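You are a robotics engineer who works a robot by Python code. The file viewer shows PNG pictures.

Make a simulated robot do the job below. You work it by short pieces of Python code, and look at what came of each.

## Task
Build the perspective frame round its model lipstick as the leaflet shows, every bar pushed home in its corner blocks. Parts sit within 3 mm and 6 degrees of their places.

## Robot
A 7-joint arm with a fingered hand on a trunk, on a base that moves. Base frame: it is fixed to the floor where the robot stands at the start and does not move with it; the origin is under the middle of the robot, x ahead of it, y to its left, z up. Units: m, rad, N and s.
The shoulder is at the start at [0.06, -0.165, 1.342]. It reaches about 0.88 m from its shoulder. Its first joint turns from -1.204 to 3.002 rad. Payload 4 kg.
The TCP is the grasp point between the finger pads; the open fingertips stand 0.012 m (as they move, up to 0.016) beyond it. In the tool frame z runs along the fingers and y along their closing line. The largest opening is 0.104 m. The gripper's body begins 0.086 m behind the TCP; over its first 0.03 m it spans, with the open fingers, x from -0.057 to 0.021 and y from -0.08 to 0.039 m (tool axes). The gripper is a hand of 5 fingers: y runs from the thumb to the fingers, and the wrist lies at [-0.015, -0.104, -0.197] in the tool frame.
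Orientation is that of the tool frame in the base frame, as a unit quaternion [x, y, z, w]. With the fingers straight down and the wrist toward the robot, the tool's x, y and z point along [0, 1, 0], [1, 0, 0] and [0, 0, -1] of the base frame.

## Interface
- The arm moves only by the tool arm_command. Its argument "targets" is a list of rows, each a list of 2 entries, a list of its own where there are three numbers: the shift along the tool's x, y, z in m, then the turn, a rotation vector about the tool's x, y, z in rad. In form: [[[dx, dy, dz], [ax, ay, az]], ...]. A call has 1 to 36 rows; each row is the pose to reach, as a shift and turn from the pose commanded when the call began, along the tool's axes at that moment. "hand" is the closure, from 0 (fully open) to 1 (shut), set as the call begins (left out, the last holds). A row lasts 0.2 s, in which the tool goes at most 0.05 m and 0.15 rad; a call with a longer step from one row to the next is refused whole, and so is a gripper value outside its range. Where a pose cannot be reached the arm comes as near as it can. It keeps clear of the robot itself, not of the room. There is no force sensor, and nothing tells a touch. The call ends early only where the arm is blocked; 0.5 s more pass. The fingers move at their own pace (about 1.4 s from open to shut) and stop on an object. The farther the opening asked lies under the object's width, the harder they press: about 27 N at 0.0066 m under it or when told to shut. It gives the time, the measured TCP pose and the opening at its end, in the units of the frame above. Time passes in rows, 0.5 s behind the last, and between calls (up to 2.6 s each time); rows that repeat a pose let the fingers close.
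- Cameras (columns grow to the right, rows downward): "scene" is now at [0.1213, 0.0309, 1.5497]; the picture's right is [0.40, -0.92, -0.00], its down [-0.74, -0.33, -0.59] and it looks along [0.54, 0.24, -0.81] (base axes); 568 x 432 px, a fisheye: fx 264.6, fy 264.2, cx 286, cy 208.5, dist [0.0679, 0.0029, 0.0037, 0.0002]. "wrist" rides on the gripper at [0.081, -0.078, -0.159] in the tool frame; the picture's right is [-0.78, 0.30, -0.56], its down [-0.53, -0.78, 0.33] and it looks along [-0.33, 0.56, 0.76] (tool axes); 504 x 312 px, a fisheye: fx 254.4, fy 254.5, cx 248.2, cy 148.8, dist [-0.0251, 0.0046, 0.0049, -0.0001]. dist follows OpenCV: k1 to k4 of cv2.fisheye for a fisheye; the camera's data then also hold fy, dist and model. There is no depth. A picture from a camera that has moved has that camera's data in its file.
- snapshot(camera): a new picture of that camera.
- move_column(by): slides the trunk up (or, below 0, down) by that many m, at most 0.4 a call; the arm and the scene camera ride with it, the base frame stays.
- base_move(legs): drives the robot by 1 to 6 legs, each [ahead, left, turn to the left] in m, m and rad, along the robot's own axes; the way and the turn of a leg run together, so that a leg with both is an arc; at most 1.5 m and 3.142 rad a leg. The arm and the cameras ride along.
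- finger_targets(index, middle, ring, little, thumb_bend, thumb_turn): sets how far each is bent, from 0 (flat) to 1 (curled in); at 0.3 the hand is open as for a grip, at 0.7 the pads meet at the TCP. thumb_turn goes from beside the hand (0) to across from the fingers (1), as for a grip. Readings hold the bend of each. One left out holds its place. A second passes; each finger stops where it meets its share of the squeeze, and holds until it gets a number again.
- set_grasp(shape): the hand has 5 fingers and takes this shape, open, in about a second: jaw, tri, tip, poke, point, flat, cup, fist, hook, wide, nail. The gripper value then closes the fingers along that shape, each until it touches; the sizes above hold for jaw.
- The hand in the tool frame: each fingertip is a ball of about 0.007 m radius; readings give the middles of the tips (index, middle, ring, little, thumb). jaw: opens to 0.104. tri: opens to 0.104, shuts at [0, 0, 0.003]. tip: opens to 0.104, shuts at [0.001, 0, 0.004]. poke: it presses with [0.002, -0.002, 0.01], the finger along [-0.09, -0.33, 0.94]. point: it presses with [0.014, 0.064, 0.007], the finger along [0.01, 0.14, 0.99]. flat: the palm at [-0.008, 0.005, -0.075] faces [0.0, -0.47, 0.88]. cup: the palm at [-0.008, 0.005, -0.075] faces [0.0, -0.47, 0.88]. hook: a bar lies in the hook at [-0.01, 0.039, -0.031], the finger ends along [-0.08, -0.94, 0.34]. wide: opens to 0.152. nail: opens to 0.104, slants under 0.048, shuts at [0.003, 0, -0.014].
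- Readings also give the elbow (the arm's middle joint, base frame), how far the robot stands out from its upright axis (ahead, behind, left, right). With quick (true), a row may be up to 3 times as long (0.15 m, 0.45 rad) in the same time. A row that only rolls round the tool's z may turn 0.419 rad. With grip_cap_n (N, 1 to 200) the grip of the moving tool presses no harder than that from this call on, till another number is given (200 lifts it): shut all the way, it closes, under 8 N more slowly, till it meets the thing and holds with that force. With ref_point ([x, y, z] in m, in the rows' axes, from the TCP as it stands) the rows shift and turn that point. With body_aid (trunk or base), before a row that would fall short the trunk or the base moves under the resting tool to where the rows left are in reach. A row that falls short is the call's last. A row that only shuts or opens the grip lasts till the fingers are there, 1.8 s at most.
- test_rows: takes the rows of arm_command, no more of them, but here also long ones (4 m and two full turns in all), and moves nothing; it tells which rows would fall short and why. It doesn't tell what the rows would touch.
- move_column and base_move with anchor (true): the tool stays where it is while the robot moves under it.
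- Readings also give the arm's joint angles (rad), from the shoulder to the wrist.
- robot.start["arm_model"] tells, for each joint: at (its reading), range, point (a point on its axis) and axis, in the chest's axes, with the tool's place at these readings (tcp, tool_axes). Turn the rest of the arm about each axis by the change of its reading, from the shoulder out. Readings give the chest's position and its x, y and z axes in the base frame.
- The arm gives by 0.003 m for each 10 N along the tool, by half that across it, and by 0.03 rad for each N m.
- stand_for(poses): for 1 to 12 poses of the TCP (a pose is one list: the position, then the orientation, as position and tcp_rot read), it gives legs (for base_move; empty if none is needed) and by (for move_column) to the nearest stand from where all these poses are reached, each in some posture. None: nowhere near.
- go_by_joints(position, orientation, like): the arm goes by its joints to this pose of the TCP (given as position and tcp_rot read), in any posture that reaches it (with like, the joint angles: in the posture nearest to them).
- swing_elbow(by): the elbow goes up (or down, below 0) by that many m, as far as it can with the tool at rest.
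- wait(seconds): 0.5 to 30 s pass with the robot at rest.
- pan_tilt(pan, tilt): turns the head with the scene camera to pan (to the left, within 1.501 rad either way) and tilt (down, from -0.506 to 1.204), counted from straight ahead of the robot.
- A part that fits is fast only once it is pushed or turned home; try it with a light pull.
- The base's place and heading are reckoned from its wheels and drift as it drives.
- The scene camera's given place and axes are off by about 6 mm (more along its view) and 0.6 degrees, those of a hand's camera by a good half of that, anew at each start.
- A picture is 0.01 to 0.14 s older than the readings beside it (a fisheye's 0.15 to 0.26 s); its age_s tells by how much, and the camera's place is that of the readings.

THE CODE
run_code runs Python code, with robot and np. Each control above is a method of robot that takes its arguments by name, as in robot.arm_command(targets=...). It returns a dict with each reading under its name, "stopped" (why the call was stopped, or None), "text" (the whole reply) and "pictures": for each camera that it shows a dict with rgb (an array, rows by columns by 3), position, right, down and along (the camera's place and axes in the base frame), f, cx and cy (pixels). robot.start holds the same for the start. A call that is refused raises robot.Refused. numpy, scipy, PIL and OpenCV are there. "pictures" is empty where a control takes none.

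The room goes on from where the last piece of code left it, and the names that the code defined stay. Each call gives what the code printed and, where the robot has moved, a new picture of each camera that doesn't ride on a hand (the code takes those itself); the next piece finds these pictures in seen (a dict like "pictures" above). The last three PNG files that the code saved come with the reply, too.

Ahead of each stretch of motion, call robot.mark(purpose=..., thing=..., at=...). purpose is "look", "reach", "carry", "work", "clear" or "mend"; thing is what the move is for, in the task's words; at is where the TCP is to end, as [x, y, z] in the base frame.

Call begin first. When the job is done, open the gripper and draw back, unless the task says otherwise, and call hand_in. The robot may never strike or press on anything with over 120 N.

Request:
begin()

```text
The code runs in /workdir/runs/start0.
t: 0.0
position: [0.2289, 0.2136, 0.9604]
tcp_rot: [0.707, 0.707, 0.0, -0.001]
gripper_width: 0.1039
shape: jaw
bend: [0.3, 0.3, 0.3, 0.3, 0.3, 0.97]
fingertips: [[0.0058, 0.0585, 0.0036], [-0.0106, 0.0591, 0.0044], [-0.0277, 0.0596, 0.0008], [-0.043, 0.0564, -0.0192], [-0.0003, -0.0592, 0.0027]]
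joint angles: [0.112, -0.175, -1.44, 1.918, -0.599, -1.944, 1.175]
elbow: [0.0981, -0.0856, 1.0113]
trunk travel left (down, up): [-0.837, 0.073]
robot x, y, heading: [0.0017, 0.0028, -0.001]
stands out: [0.305, 0.24, 0.247, 0.24]
chest position: [0.0005, -0.0003, 1.3419]
chest axes: [[1.0, 0.0, -0.0006], [0.0, 1.0, 0.0], [0.0006, 0.0, 1.0]]
head pan, tilt: [0.415, 0.939]
at 0 s; pictures: scene
```

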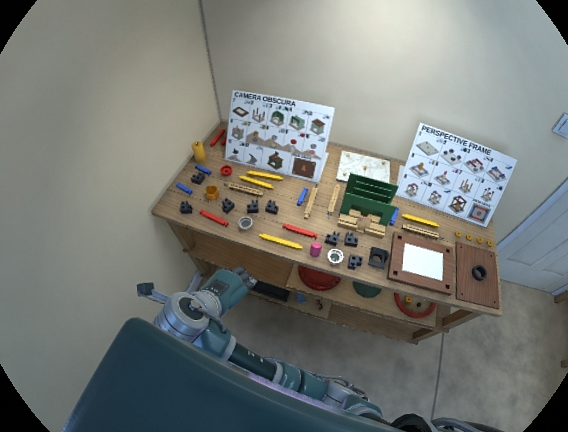

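```python
import numpy as np, cv2, json
from PIL import Image
s=robot.start
for k,v in s.items():
    if k=='pictures':
        for c,p in v.items():
            print(c,{kk:(vv if kk!='rgb' else vv.shape) for kk,vv in p.items()})
    else: print(k,v)
p=s['pictures']['scene']
im=Image.fromarray(p['rgb'])
im.crop((140,70,540,350)).resize((1600,1120),Image.LANCZOS).save('a.png')
```

```text
stopped None
text t: 0.0
position: [0.2289, 0.2136, 0.9604]
tcp_rot: [0.707, 0.707, 0.0, -0.001]
gripper_width: 0.1039
shape: jaw
bend: [0.3, 0.3, 0.3, 0.3, 0.3, 0.97]
fingertips: [[0.0058, 0.0585, 0.0036], [-0.0106, 0.0591, 0.0044], [-0.0277, 0.0596, 0.0008], [-0.043, 0.0564, -0.0192], [-0.0003, -0.0592, 0.0027]]
joint angles: [0.112, -0.175, -1.44, 1.918, -0.599, -1.944, 1.175]
elbow: [0.0981, -0.0856, 1.0113]
trunk travel left (down, up): [-0.837, 0.073]
robot x, y, heading: [0.0017, 0.0028, -0.001]
stands out: [0.305, 0.24, 0.247, 0.24]
chest position: [0.0005, -0.0003, 1.3419]
chest axes: [[1.0, 0.0, -0.0006], [0.0, 1.0, 0.0], [0.0006, 0.0, 1.0]]
head pan, tilt: [0.415, 0.939]
t 0.0
position [0.2289, 0.2136, 0.9604]
tcp_rot [0.707, 0.707, 0.0, -0.001]
gripper_width 0.1039
shape jaw
bend [0.3, 0.3, 0.3, 0.3, 0.3, 0.97]
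fingertips [[0.0058, 0.0585, 0.0036], [-0.0106, 0.0591, 0.0044], [-0.0277, 0.0596, 0.0008], [-0.043, 0.0564, -0.0192], [-0.0003, -0.0592, 0.0027]]
joint angles [0.112, -0.175, -1.44, 1.918, -0.599, -1.944, 1.175]
elbow [0.0981, -0.0856, 1.0113]
trunk travel left (down, up) [-0.837, 0.073]
robot x, y, heading [0.0017, 0.0028, -0.001]
stands out [0.305, 0.24, 0.247, 0.24]
chest position [0.0005, -0.0003, 1.3419]
chest axes [[1.0, 0.0, -0.0006], [0.0, 1.0, 0.0], [0.0006, 0.0, 1.0]]
head pan, tilt [0.415, 0.939]
scene {'position': array([0.1213, 0.0309, 1.5497]), 'right': array([ 4.034e-01, -9.150e-01, -3.000e-04]), 'down': array([-0.7387, -0.3254, -0.5903]), 'along': array([ 0.5401,  0.2383, -0.8072]), 'f': 264.6, 'cx': 286.0, 'cy': 208.5, 'fy': 264.2, 'dist': array([0.0679, 0.0029, 0.0037, 0.0002]), 'model': 'fisheye', 'age_s': 0.226, 'rgb': (432, 568, 3)}
wrist {'position': array([0.1514, 0.2939, 1.1195]), 'right': array([ 0.2976, -0.7762,  0.5558]), 'down': array([-0.7769, -0.5353, -0.3315]), 'along': array([ 0.5548, -0.3331, -0.7624]), 'f': 254.4, 'cx': 248.2, 'cy': 148.8, 'fy': 254.5, 'dist': array([-0.0251,  0.0046,  0.0049, -0.0001]), 'model': 'fisheye', 'age_s': 0.229, 'rgb': (312, 504, 3)}
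arm_model {'at': [0.11118, -0.17453, -1.4392, 1.91812, -0.59865, -1.94412, 1.17443], 'range': [[-1.15192, 2.96706], [-0.40143, 2.56563], [-2.56563, 2.56563], [0.03491, 2.51327], [-2.86234, 2.86234], [-2.00713, 2.00713], [-3.00197, 3.00197]], 'point': [[0.0592, -0.0949, -0.0001], [0.0592, -0.1649, -0.0001], [0.0704, -0.1472, -0.0999], [0.0988, -0.0864, -0.3291], [0.1085, 0.0115, -0.2942], [0.1231, 0.1984, -0.1837], [0.1562, 0.1984, -0.2277]], 'axis': [[0.0, -1.0, 0.0], [-0.9938, 0.0, -0.1116], [0.1099, 0.1737, -0.9787], [0.9877, -0.1292, 0.088], [0.0672, 0.8589, 0.5077], [0.7364, -0.386, 0.5556], [0.6024, 0.0001, -0.7982]], 'slides': [False, False, False, False, False, False, False], 'tcp': [0.2276, 0.2134, -0.3809], 'tool_axes': [[-0.0001, 1.0, 0.0001], [1.0, 0.0001, 0.0007], [0.0007, 0.0001, -1.0]]}
at 0 s; pictures: a.png
```

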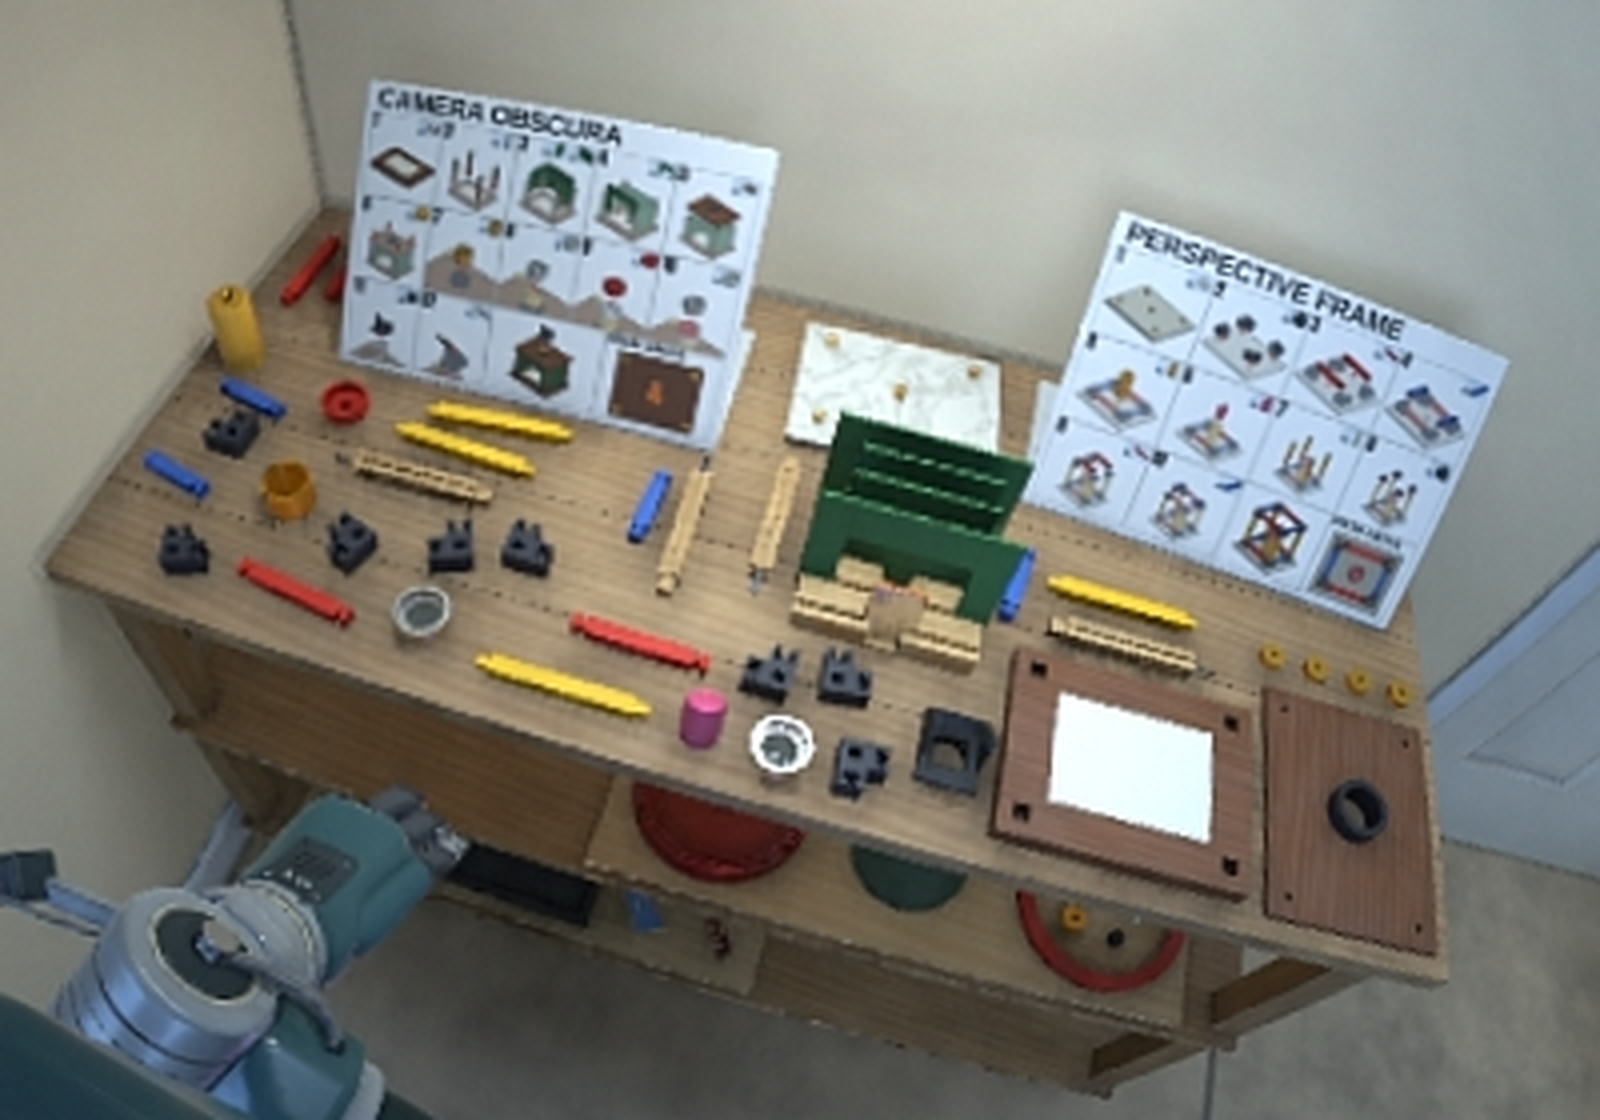

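```python
from scipy.spatial.transform import Rotation as Rot
def camR(p): return np.stack([p['right'],p['down'],p['along']],1)
def proj(p,P):
    P=np.asarray(P,float); sh=P.shape[:-1]
    Q=(P.reshape(-1,3)-p['position'])@camR(p)
    r=np.hypot(Q[:,0],Q[:,1]); th=np.arctan2(r,Q[:,2]); k=p['dist']
    td=th*(1+k[0]*th**2+k[1]*th**4+k[2]*th**6+k[3]*th**8)
    s=td/np.maximum(r,1e-12)
    return np.stack([p['f']*Q[:,0]*s+p['cx'],p['fy']*Q[:,1]*s+p['cy']],-1).reshape(sh+(2,))
def ray(p,uv):
    uv=np.asarray(uv,float); sh=uv.shape[:-1]; uv=uv.reshape(-1,2)
    x=(uv[:,0]-p['cx'])/p['f']; y=(uv[:,1]-p['cy'])/p['fy']; td=np.hypot(x,y); th=td.copy(); k=p['dist']
    for i in range(12):
        f=th*(1+k[0]*th**2+k[1]*th**4+k[2]*th**6+k[3]*th**8)-td
        d=1+3*k[0]*th**2+5*k[1]*th**4+7*k[2]*th**6+9*k[3]*th**8
        th-=f/d
    s=np.sin(th)/np.maximum(td,1e-12)
    D=np.stack([x*s,y*s,np.cos(th)],-1)@camR(p).T
    return D.reshape(sh+(3,))
def onz(p,uv,z):
    d=ray(p,uv); t=(z-p['position'][2])/d[...,2]
    return p['position']+d*t[...,None]
def crop(p,box,sc,name):
    im=Image.fromarray(p['rgb']).crop(box); im=im.resize((im.width*sc,im.height*sc),Image.BICUBIC); im.save(name); return im
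p0=robot.start['pictures']['scene']; w0=robot.start['pictures']['wrist']
crop(p0,(390,115,525,235),9,'a.png')
crop(w0,(0,0,504,312),3,'b.png')
for z in (0.7,0.75,0.8):
    print(z,onz(p0,[[152,212],[501,314],[220,122],[495,222]],z).round(3))
```

```text
0.7 [[ 0.445  0.793  0.7  ]
 [ 0.567 -0.644  0.7  ]
 [ 1.088  0.858  0.7  ]
 [ 1.005 -0.624  0.7  ]]
0.75 [[ 0.426  0.748  0.75 ]
 [ 0.541 -0.604  0.75 ]
 [ 1.031  0.81   0.75 ]
 [ 0.953 -0.585  0.75 ]]
0.8 [[ 0.407  0.703  0.8  ]
 [ 0.515 -0.564  0.8  ]
 [ 0.974  0.761  0.8  ]
 [ 0.901 -0.547  0.8  ]]
at 0 s; pictures: a.png, b.png
```

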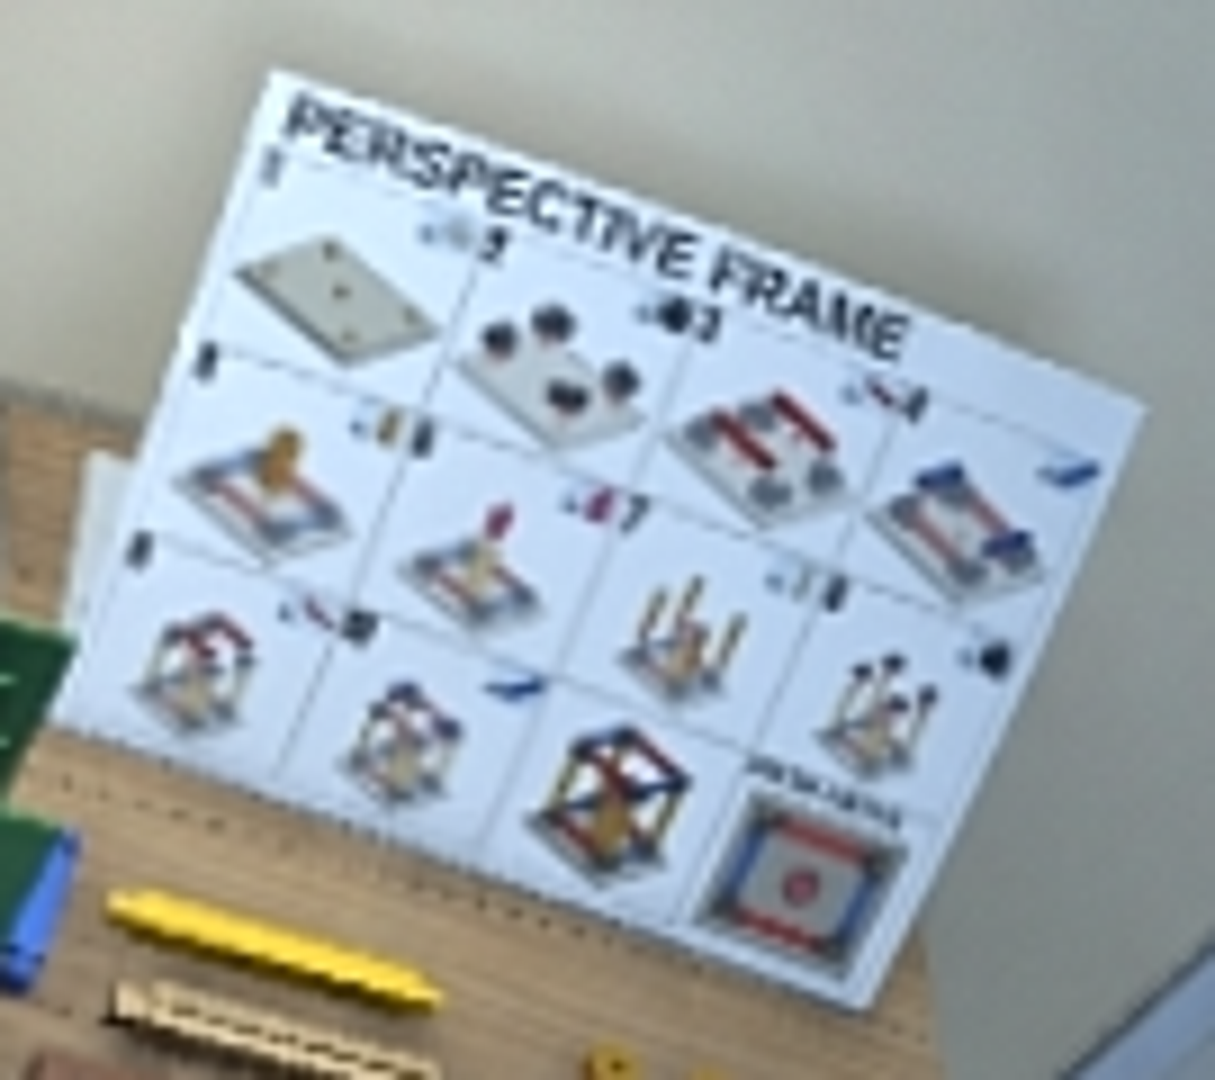

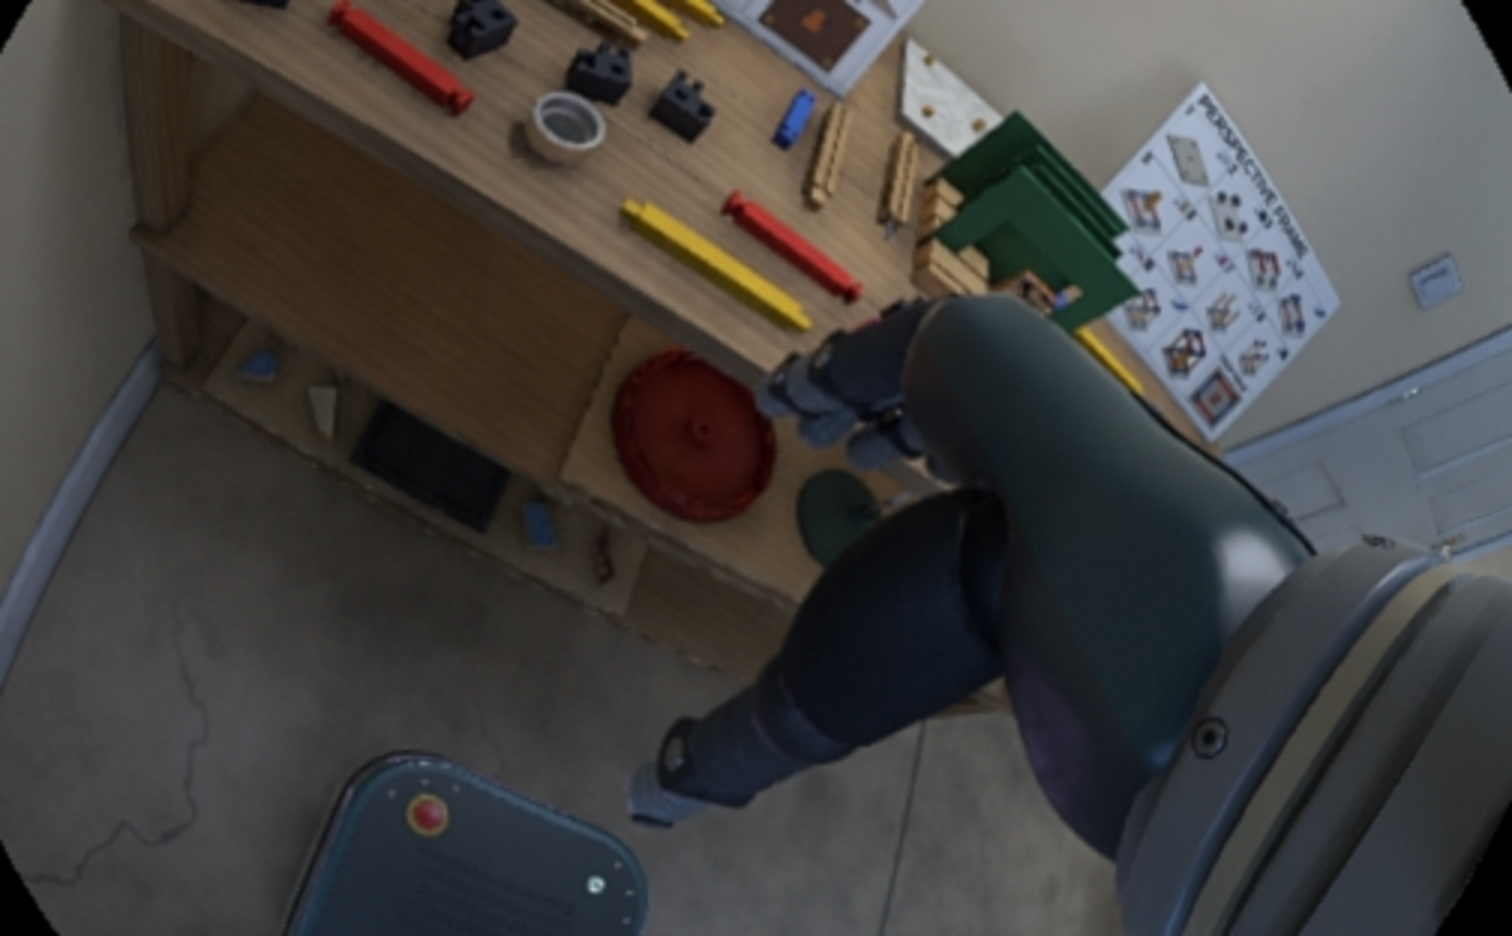

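```python
import time
def tri(obs):
    A=np.zeros((3,3));b=np.zeros(3)
    for p,uv in obs:
        d=ray(p,uv); M=np.eye(3)-np.outer(d,d); A+=M; b+=M@p['position']
    X=np.linalg.solve(A,b)
    return X,[np.round(proj(p,X)-np.array(uv),1).tolist() for p,uv in obs]
def s4(u,v): return (140+(u+.5)/4-.5,70+(v+.5)/4-.5)
def w3(u,v): return ((u+.5)/3-.5,(v+.5)/3-.5)
for n,a,b in [('yel L',(478,661),(622,207)),('yel R',(648,711),(810,326)),('red L',(573,622),(728,201)),('red R',(708,664),(858,294)),('lens',(421,610),(568,120)),('red2R',(352,617),(470,103)),('leafTL',(1121,211),(1203,82)),('leafTR',(1508,360),(1340,302)),('leafBR',(1383,630),(1213,441)),('peg',(819,416),(928,111)),('peg',(832,340),(929,60))]:
    X,e=tri([(p0,s4(*a)),(w0,w3(*b))]); print(n,X.round(3),e)
```

```text
yel L [0.488 0.287 0.794] [[0.8, 1.4], [-0.5, -2.9]]
yel R [0.501 0.142 0.796] [[0.4, 1.2], [-0.1, -2.1]]
red L [0.555 0.231 0.793] [[0.8, 1.5], [-0.4, -2.7]]
red R [0.563 0.114 0.793] [[0.4, 1.2], [-0.1, -1.9]]
lens [0.505 0.347 0.811] [[1.0, 1.4], [-0.8, -2.9]]
red2R [0.48  0.402 0.8  ] [[1.2, 1.4], [-1.1, -3.1]]
leafTL [ 1.011 -0.11   1.033] [[1.0, 1.6], [-0.2, -1.9]]
leafTR [ 1.01  -0.509  1.033] [[0.5, 1.3], [-0.0, -1.2]]
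leafBR [ 0.86  -0.506  0.789] [[0.2, 1.0], [0.0, -1.0]]
peg [0.864 0.104 0.803] [[0.9, 1.5], [-0.4, -2.1]]
peg [0.977 0.12  0.803] [[1.1, 1.6], [-0.4, -2.2]]
at 0 s; pictures: none, as the robot has not moved
```

```python
def ortho(p,xr,yr,z,res,name=None,grid=0.05,interp=cv2.INTER_CUBIC):
    xs=np.arange(xr[1],xr[0],-res); ys=np.arange(yr[1],yr[0],-res)
    X,Y=np.meshgrid(xs,ys,indexing='ij'); uv=proj(p,np.stack([X,Y,np.full_like(X,z)],-1)).astype(np.float32)
    im=cv2.remap(np.ascontiguousarray(p['rgb']),uv[...,0],uv[...,1],interp)
    if grid:
        im=im.copy()
        for x in np.arange(np.ceil(xr[0]/grid)*grid,xr[1],grid):
            r=int(round((xr[1]-x)/res)); cv2.line(im,(0,r),(12,r),(255,255,0),1); cv2.putText(im,'%.3g'%x,(14,r+4),0,0.4,(255,255,0),1)
            for y in np.arange(np.ceil(yr[0]/grid)*grid,yr[1],grid):
                c=int(round((yr[1]-y)/res)); cv2.drawMarker(im,(c,r),(0,255,255),cv2.MARKER_CROSS,5,1)
        for y in np.arange(np.ceil(yr[0]/grid)*grid,yr[1],grid):
            c=int(round((yr[1]-y)/res)); cv2.putText(im,'%.3g'%round(y,4),(c-14,12),0,0.4,(255,255,0),1)
    if name: Image.fromarray(im).save(name)
    return im
ortho(p0,(0.35,1.1),(-0.65,0.85),0.795,0.0008,'a.png',0.1);
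```

```text
at 0 s; pictures: a.png
```

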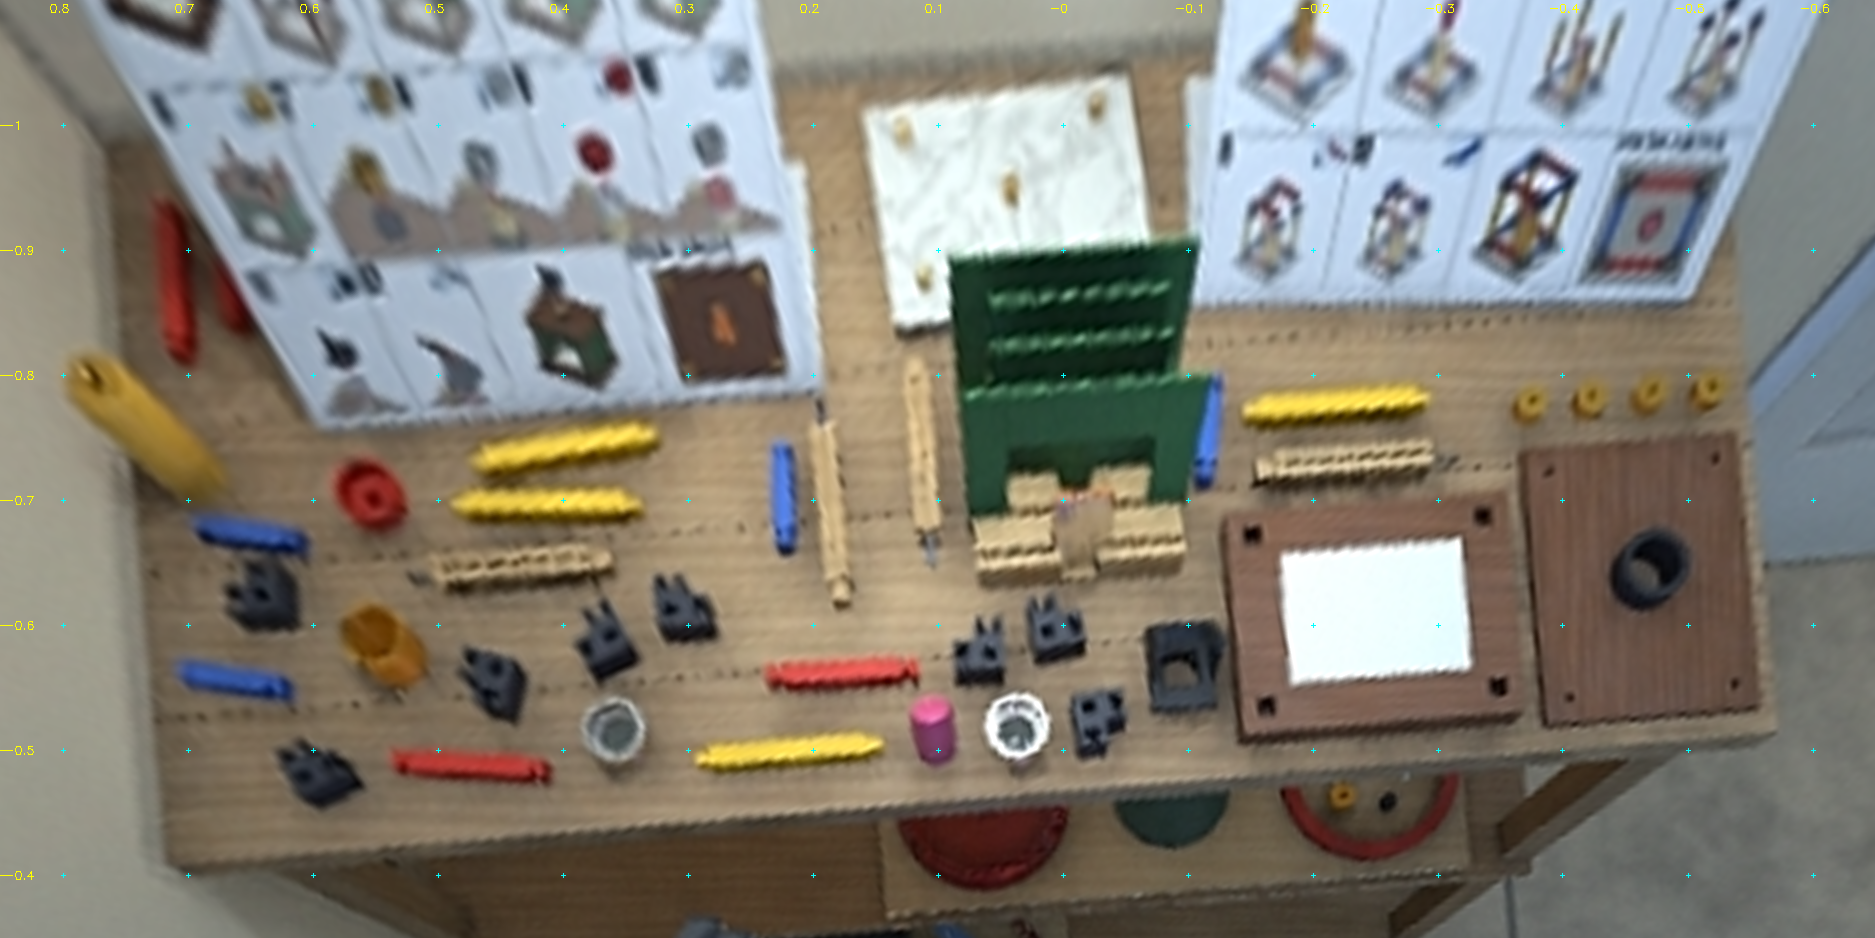

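```python
AM=robot.start['arm_model']
J_at=np.array(AM['at']);J_p=np.array(AM['point']);J_a=np.array(AM['axis']);J_a/=np.linalg.norm(J_a,axis=1)[:,None];J_r=np.array(AM['range'])
T_tcp=np.array(AM['tcp']);T_R=np.array(AM['tool_axes']).T
def fk(q):
    R=np.eye(3);t=np.zeros(3);pts=[]
    for i in range(7):
        pts.append(R@J_p[i]+t)
        Ri=Rot.from_rotvec(J_a[i]*(q[i]-J_at[i])).as_matrix()
        t=R@(J_p[i]-Ri@J_p[i])+t; R=R@Ri
    return R@T_tcp+t,R@T_R,np.array(pts)
print(fk(np.zeros(7)))
crop(p0,(140,190,520,380),4,'a.png')
for z in (0.0,0.1,0.2,0.25,0.3):
    print(z,onz(w0,[w3(410,752),w3(520,795),w3(640,870),w3(310,860),w3(428,815)],z).round(3).tolist())
```

```text
(array([ 0.02438168, -0.14989665, -0.88050869]), array([[ 6.99662559e-05,  7.98969771e-01, -6.01371591e-01],
       [ 1.00000000e+00, -1.00382244e-04, -1.71842392e-05],
       [-7.40828495e-05, -6.01371595e-01, -7.98969780e-01]]), array([[ 5.92000000e-02, -9.49000000e-02, -1.00000000e-04],
       [ 5.92000000e-02, -1.64900000e-01, -1.00000000e-04],
       [ 5.92589333e-02, -1.64907482e-01, -1.02074342e-01],
       [ 7.93524410e-02, -1.64926276e-01, -3.40049321e-01],
       [ 5.94355027e-02, -1.64927214e-01, -4.42517978e-01],
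       [ 5.95855197e-02, -1.64934569e-01, -6.60130012e-01],
       [ 5.95797491e-02, -1.64864403e-01, -7.15190025e-01]]))
0.0 [[0.197, 0.119, 0.0], [0.211, -0.056, 0.0], [0.172, -0.285, 0.0], [-0.017, 0.188, 0.0], [0.123, 0.059, 0.0]]
0.1 [[0.193, 0.135, 0.1], [0.206, -0.025, 0.1], [0.17, -0.234, 0.1], [-0.002, 0.197, 0.1], [0.126, 0.08, 0.1]]
0.2 [[0.189, 0.151, 0.2], [0.201, 0.006, 0.2], [0.169, -0.182, 0.2], [0.013, 0.207, 0.2], [0.128, 0.101, 0.2]]
0.25 [[0.187, 0.158, 0.25], [0.198, 0.022, 0.25], [0.168, -0.156, 0.25], [0.021, 0.212, 0.25], [0.13, 0.111, 0.25]]
0.3 [[0.185, 0.166, 0.3], [0.195, 0.037, 0.3], [0.167, -0.13, 0.3], [0.028, 0.216, 0.3], [0.131, 0.122, 0.3]]
at 0 s; pictures: a.png
```

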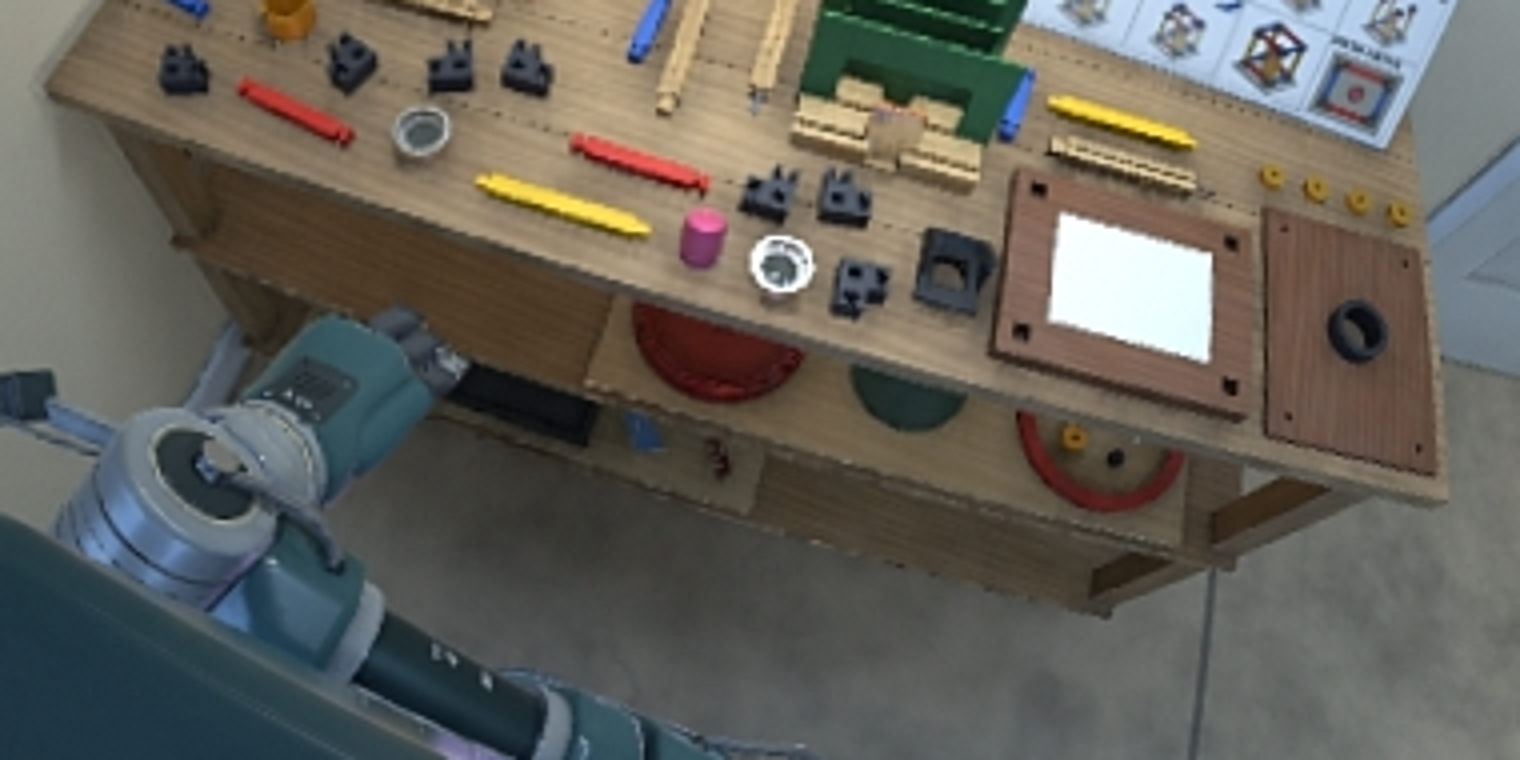

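```python
def s4b(u,v): return (140+(u+.5)/4-.5,190+(v+.5)/4-.5)
for n,a,b in [('shelfL',(170,242),(133,233)),('tray',(587,385),(562,478)),('tray2',(750,513),(625,615)),('black',(588,443),(484,531))]:
    X,e=tri([(p0,s4b(*a)),(w0,w3(*b))]); print(n,X.round(3),e)
for n,a,b in [('greenFL',(822,490),(1022,167)),('greenFR',(1026,541),(1141,291)),('greenBL',(842,413),(1017,112))]:
    X,e=tri([(p0,s4(*a)),(w0,w3(*b))]); print(n,X.round(3),e)
def Rdown(yaw,tilt=0):
    # yaw of tool y (thumb->fingers) from +x ; tilt: fingers lean forward
    R=np.array([[0,1,0],[1,0,0],[0,0,-1.]]).T
    return Rot.from_euler('z',yaw,degrees=True).as_matrix()@Rot.from_euler('y',-tilt,degrees=True).as_matrix()@R
def pose(P,R): return list(map(float,P))+Rot.from_matrix(R).as_quat().tolist()
for poses in ([pose([0.99,0.12,0.82],Rdown(5)),pose([1.0,-0.03,0.82],Rdown(5)),pose([1.0,-0.03,1.0],Rdown(5)),pose([0.99,0.12,1.0],Rdown(5))],
              [pose([0.99,0.05,0.82],Rdown(5)),pose([0.93,0.12,0.82],Rdown(95)),pose([0.94,-0.03,0.82],Rdown(95))]):
    try: print(robot.stand_for(poses=poses)['text'])
    except Exception as e: print(repr(e))
```

```text
shelfL [0.396 0.638 0.551] [[1.8, 1.7], [-1.9, -3.5]]
tray [0.465 0.181 0.486] [[0.1, 0.4], [-0.1, -0.6]]
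tray2 [ 0.487 -0.039  0.178] [[0.1, -0.1], [-0.1, 0.1]]
black [0.486 0.188 0.192] [[0.1, 0.5], [-0.0, -0.7]]
greenFL [0.683 0.07  0.906] [[0.8, 1.5], [-0.3, -2.2]]
greenFR [ 0.699 -0.099  0.907] [[0.7, 2.0], [-0.1, -2.5]]
greenBL [0.775 0.077 0.904] [[0.9, 1.5], [-0.3, -2.3]]
legs: [[0.225, 0.0, 0.0], [0.0, 0.0, 1.047]]
by: -0.2
legs: [[0.225, 0.0, 0.0], [0.0, 0.0, 1.047]]
by: -0.3
at 0 s; pictures: scene
```

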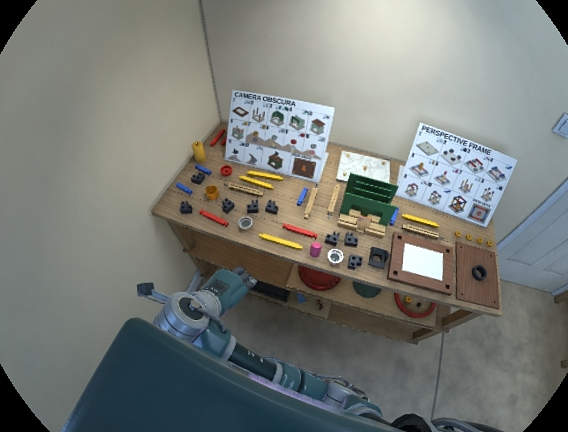

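```python
def rod(a,t):
    K=np.array([[0,-a[2],a[1]],[a[2],0,-a[0]],[-a[1],a[0],0]]); return np.eye(3)+np.sin(t)*K+(1-np.cos(t))*K@K
def fk(q,jac=False):
    R=np.eye(3);t=np.zeros(3);pts=[];ax=[]
    for i in range(7):
        pts.append(R@J_p[i]+t); ax.append(R@J_a[i])
        Ri=rod(J_a[i],q[i]-J_at[i]); t=R@(J_p[i]-Ri@J_p[i])+t; R=R@Ri
    P=R@T_tcp+t; pts=np.array(pts); ax=np.array(ax)
    if jac: return P,R@T_R,pts,np.vstack([np.cross(ax,P-pts).T,ax.T])
    return P,R@T_R,pts
def rv(R): return cv2.Rodrigues(np.ascontiguousarray(R))[0].ravel()
def Rv(v): return cv2.Rodrigues(np.array(v,float))[0]
def Rz(a): return rod([0,0,1],np.radians(a))
def ik(P,R,q0,n=60,center=0.05):
    q=np.array(q0,float); mid=J_r.mean(1); half=(J_r[:,1]-J_r[:,0])/2
    for i in range(n):
        p,r,pts,J=fk(q,True); e=np.r_[P-p,rv(R@r.T)*0.3]; J=J.copy(); J[3:]*=0.3
        Ji=J.T@np.linalg.inv(J@J.T+1e-4*np.eye(6)); dq=Ji@e
        if i<n-10: dq+=(np.eye(7)-Ji@J)@(-center*((q-mid)/half)**3*3)
        m=np.abs(dq).max(); 
        if m>0.3: dq*=0.3/m
        q=np.clip(q+dq,J_r[:,0]+0.02,J_r[:,1]-0.02)
    p,r,pts=fk(q); return q,np.linalg.norm(P-p),np.linalg.norm(rv(R@r.T)),pts
tasks={'far R':([0.995,-0.03,0.82],5),'far L':([0.98,0.12,0.82],5),'near R':([0.88,-0.02,0.82],5),'far R hi':([0.995,-0.03,1.02],5),'blueR':([0.935,-0.03,0.82],-85),'blueL':([0.925,0.115,0.82],95),'blueL2':([0.925,0.115,0.82],-85),
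'b8':([0.52,-0.03,0.8],0),'b8+':([0.52,-0.03,0.8],90),'b8-':([0.52,-0.03,0.8],-90),'b6':([0.57,0.065,0.8],0),'b6hi':([0.57,0.065,0.95],0),'pink':([0.505,0.1,0.81],0),'red':([0.56,0.177,0.795],5),'b2':([0.48,0.59,0.8],60),'b1':([0.61,0.63,0.8],60),'yel':([0.775,-0.218,0.795],5)}
for (bx,by,hd,cz) in [(0.19,0.14,45,1.25),(0.21,0.18,5,1.2),(0.185,0.2,60,1.25)]:
    print(bx,by,hd,cz)
    for n,(P,yaw) in tasks.items():
        Pc=Rz(-hd)@(np.array(P)-[bx,by,cz]); Rc=Rz(-hd)@Rdown(yaw)
        q,ep,er,pts=ik(Pc,Rc,[0.3,0.7,0,1.3,0,-0.8,0])
        print('  ',n,q.round(2),'%.3f %.3f'%(ep,er),(Rz(hd)@pts[3]+[bx,by,cz]).round(2))
```

```text
0.19 0.14 45 1.25
   far R [ 0.17  0.87  0.33  0.96  0.69 -0.89  0.06] 0.000 0.000 [ 0.57 -0.08  1.04]
   far L [ 0.33  0.69  0.17  1.13  0.36 -1.03  0.35] 0.000 0.000 [ 0.58 -0.02  1.01]
   near R [-0.23  0.64  0.64  1.55  0.53 -1.08  0.2 ] 0.000 0.000 [ 0.47 -0.12  0.99]
   far R hi [ 0.07  1.21  0.37  1.26  0.91 -1.22  0.26] 0.000 0.000 [ 0.59 -0.14  1.14]
   blueR [ 0.73  0.34  0.99  0.92 -1.06 -1.43  1.32] 0.000 0.000 [0.6  0.13 1.02]
   blueL [ 0.65  0.88 -0.17  0.55  1.46 -1.4  -1.65] 0.000 0.000 [ 0.64 -0.01  1.09]
   blueL2 [ 0.84  0.18  0.86  0.84 -1.16 -1.54  1.54] 0.000 0.000 [0.58 0.19 1.04]
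   b8 [-1.09 -0.16  0.61  2.38  0.26 -0.75  0.35] 0.000 0.000 [ 0.11 -0.11  1.08]
   b8+ [-0.9   0.15  0.91  2.07  1.39 -1.44 -1.51] 0.000 0.000 [ 0.22 -0.16  1.03]
   b8- [-0.43 -0.35  0.64  2.33 -0.66 -1.78  1.49] 0.000 0.000 [0.19 0.05 0.95]
   b6 [-0.87  0.12  0.32  2.39 -0.11 -1.07  0.77] 0.000 0.000 [ 0.21 -0.14  1.02]
   b6hi [-0.78  0.1   0.64  2.49  0.19 -1.59  0.58] 0.132 0.354 [ 0.22 -0.13  1.  ]
   pink [-0.97  0.24  0.    2.49 -0.44 -1.17  1.11] 0.000 0.000 [ 0.22 -0.18  1.05]
   red [-0.61  0.3  -0.1   2.35 -0.35 -1.33  1.01] 0.000 0.000 [ 0.3  -0.13  0.97]
   b2 [ 0.53  0.12 -0.98  1.53  0.07 -1.25  0.76] 0.000 0.000 [0.49 0.18 0.96]
   b1 [ 0.74  0.13 -0.91  1.15  0.32 -1.01  0.55] 0.000 0.000 [0.54 0.21 1.01]
   yel [-0.43  0.42  1.21  1.48  0.83 -1.1  -0.46] 0.000 0.000 [ 0.37 -0.13  0.97]
0.21 0.18 5 1.2
   far R [ 0.99  0.33 -0.41  0.63  0.55 -0.92 -0.06] 0.000 0.000 [ 0.57 -0.06  1.04]
   far L [ 0.97  0.19 -0.62  0.78  0.4  -0.98  0.33] 0.000 0.000 [ 0.57 -0.01  1.02]
   near R [ 0.6   0.59 -0.45  1.4   0.55 -1.14  0.3 ] 0.000 0.000 [ 0.48 -0.14  0.97]
   far R hi [ 1.23  0.46 -0.54  0.88  0.67 -1.31  0.08] 0.000 0.000 [ 0.59 -0.09  1.11]
   blueR [ 1.11 -0.02  0.12  0.38 -0.77 -1.48  1.6 ] 0.000 0.000 [0.59 0.05 1.07]
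   blueL [ 1.27  0.12 -0.65  0.08  1.31 -1.41 -1.78] 0.027 0.021 [0.61 0.02 1.11]
   blueL2 [ 1.25 -0.22  0.08  0.07 -0.77 -1.5   1.89] 0.012 0.009 [0.6  0.12 1.11]
   b8 [-0.71  0.47  0.16  2.49  0.23 -1.15  0.4 ] 0.000 0.000 [ 0.12 -0.15  0.96]
   b8+ [-0.24  1.47 -0.41  2.12  1.8  -0.74 -1.25] 0.000 0.000 [ 0.32 -0.31  1.15]
   b8- [-0.27 -0.24 -0.    2.31 -0.94 -1.87  1.22] 0.000 0.000 [0.21 0.1  0.88]
   b6 [-0.27  0.58 -0.38  2.41 -0.02 -1.41  0.75] 0.000 0.000 [ 0.24 -0.16  0.92]
   b6hi [ 0.49  1.03 -0.72  2.49  0.55 -1.79  1.27] 0.066 0.198 [ 0.41 -0.25  1.04]
   pink [-0.41  0.49 -0.52  2.49 -0.27 -1.47  0.77] 0.019 0.048 [ 0.19 -0.14  0.91]
   red [-0.13  0.31 -0.67  2.32 -0.27 -1.53  0.7 ] 0.000 0.000 [ 0.26 -0.07  0.87]
   b2 [ 0.56 -0.37 -1.39  1.37  0.17 -1.25  0.56] 0.000 0.000 [0.44 0.18 0.94]
   b1 [ 0.93 -0.38 -1.43  0.86  0.58 -0.93  0.46] 0.081 0.103 [0.52 0.19 1.02]
   yel [ 0.12  0.92 -0.06  1.49  0.95 -0.95 -0.04] 0.000 0.000 [ 0.35 -0.24  1.  ]
0.185 0.2 60 1.25
   far R [-0.21  0.88  1.03  0.79  0.79 -0.9  -0.3 ] 0.000 0.000 [0.58 0.   1.05]
   far L [-0.12  0.76  0.75  1.16  0.52 -1.    0.16] 0.000 0.000 [0.56 0.04 1.01]
   near R [-0.37  0.49  1.24  1.43  0.63 -1.12 -0.2 ] 0.000 0.000 [ 0.46 -0.    0.98]
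   far R hi [-0.17  1.01  1.3   1.12  0.59 -1.42 -0.22] 0.000 0.000 [0.6  0.   1.09]
   blueR [ 0.46  0.63  1.3   0.93 -0.89 -1.39  1.21] 0.000 0.000 [0.6  0.17 1.02]
   blueL [ 0.18  1.08  0.4   0.4   1.48 -1.49 -1.85] 0.000 0.000 [0.64 0.06 1.1 ]
   blueL2 [ 0.69  0.39  1.23  1.04 -1.15 -1.45  1.31] 0.000 0.000 [0.58 0.27 1.02]
   b8 [-1.11 -0.38  1.    2.2   0.81 -0.65 -0.1 ] 0.012 0.031 [ 0.12 -0.02  1.1 ]
   b8+ [-0.93 -0.05  1.27  1.84  1.5  -1.59 -1.77] 0.000 0.000 [ 0.22 -0.07  1.04]
   b8- [-0.42 -0.38  1.21  2.3  -0.38 -1.64  1.35] 0.020 0.039 [0.2  0.12 0.95]
   b6 [-0.99 -0.25  0.81  2.32  0.31 -0.83  0.39] 0.000 0.000 [ 0.16 -0.03  1.06]
   b6hi [-0.75 -0.31  1.38  2.49  0.7  -1.43  0.14] 0.074 0.204 [0.17 0.02 1.01]
   pink [-1.13 -0.37  0.56  2.46  0.04 -0.74  0.58] 0.014 0.031 [ 0.12 -0.02  1.1 ]
   red [-0.97  0.01  0.38  2.4  -0.17 -1.01  0.88] 0.000 0.000 [ 0.23 -0.07  1.04]
   b2 [ 0.2   0.37 -0.64  1.89  0.01 -1.32  0.73] 0.000 0.000 [0.5  0.18 0.94]
   b1 [ 0.39  0.46 -0.53  1.59  0.27 -1.14  0.54] 0.000 0.000 [0.55 0.21 0.97]
   yel [-0.63  0.43  1.6   1.13  1.04 -1.07 -0.75] 0.000 0.000 [ 0.41 -0.06  1.01]
at 0 s; pictures: none, as the robot has not moved
```

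```python
LOG=[]   # all pictures with readings
def keep(r,tag=''):
    global cur
    cur=r
    for c,p in r['pictures'].items():
        LOG.append(dict(cam=c,p=p,r={k:v for k,v in r.items() if k!='pictures'},tag=tag))
    return r
def snap(cam,tag=''):
    r=robot.snapshot(camera=cam); 
    LOG.append(dict(cam=cam,p=r['pictures'][cam],r={k:v for k,v in r.items() if k!='pictures'},tag=tag))
    p=r['pictures'][cam]; p['id']=len(LOG)-1; return p
keep(robot.start,'start')
robot.mark(purpose='reach',thing='corner blocks and base plate',at=[0.197,0.48,0.96])
r=keep(robot.base_move(legs=[[0,0,0.785],[0.249,-0.014,0]]))
print(r['text'])
r=keep(robot.pan_tilt(pan=-0.75,tilt=0.9)); print(r['text'])
p1=snap('scene'); w1=snap('wrist')
crop(p1,(0,0,568,432),3,'a.png'); crop(w1,(0,0,504,312),3,'b.png')
print(LOG[-1]['r'])
```

```text
t: 4.5
position: [0.1987, 0.4812, 0.9614]
tcp_rot: [0.384, 0.923, -0.001, -0.001]
gripper_width: 0.1039
shape: jaw
bend: [0.3, 0.3, 0.3, 0.3, 0.3, 0.97]
fingertips: [[0.0058, 0.0585, 0.0036], [-0.0106, 0.0591, 0.0044], [-0.0277, 0.0596, 0.0008], [-0.043, 0.0564, -0.0192], [-0.0003, -0.0592, 0.0027]]
joint angles: [0.112, -0.175, -1.438, 1.918, -0.599, -1.944, 1.175]
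elbow: [0.3154, 0.1738, 1.0111]
trunk travel left (down, up): [-0.837, 0.073]
robot x, y, heading: [0.1831, 0.1651, 0.788]
stands out: [0.305, 0.24, 0.247, 0.24]
chest position: [0.1876, 0.1679, 1.3431]
chest axes: [[0.7096, 0.7046, -0.0009], [-0.7046, 0.7096, 0.0001], [0.0007, 0.0006, 1.0]]
head pan, tilt: [0.415, 0.939]
t: 6.3
position: [0.1988, 0.481, 0.9614]
tcp_rot: [0.384, 0.923, -0.001, -0.001]
gripper_width: 0.1039
shape: jaw
bend: [0.3, 0.3, 0.3, 0.3, 0.3, 0.97]
fingertips: [[0.0058, 0.0585, 0.0036], [-0.0106, 0.0591, 0.0044], [-0.0277, 0.0596, 0.0008], [-0.043, 0.0564, -0.0192], [-0.0003, -0.0592, 0.0027]]
joint angles: [0.112, -0.175, -1.438, 1.918, -0.599, -1.944, 1.175]
elbow: [0.3154, 0.1738, 1.0111]
trunk travel left (down, up): [-0.837, 0.073]
robot x, y, heading: [0.1833, 0.1652, 0.788]
stands out: [0.305, 0.24, 0.247, 0.24]
chest position: [0.1876, 0.1678, 1.3431]
chest axes: [[0.7096, 0.7046, -0.0006], [-0.7046, 0.7096, 0.0001], [0.0005, 0.0003, 1.0]]
head pan, tilt: [-0.75, 0.899]
{'stopped': None, 'text': 'taken', 'taken': ''}
at 6 s; pictures: scene, a.png, b.png
```

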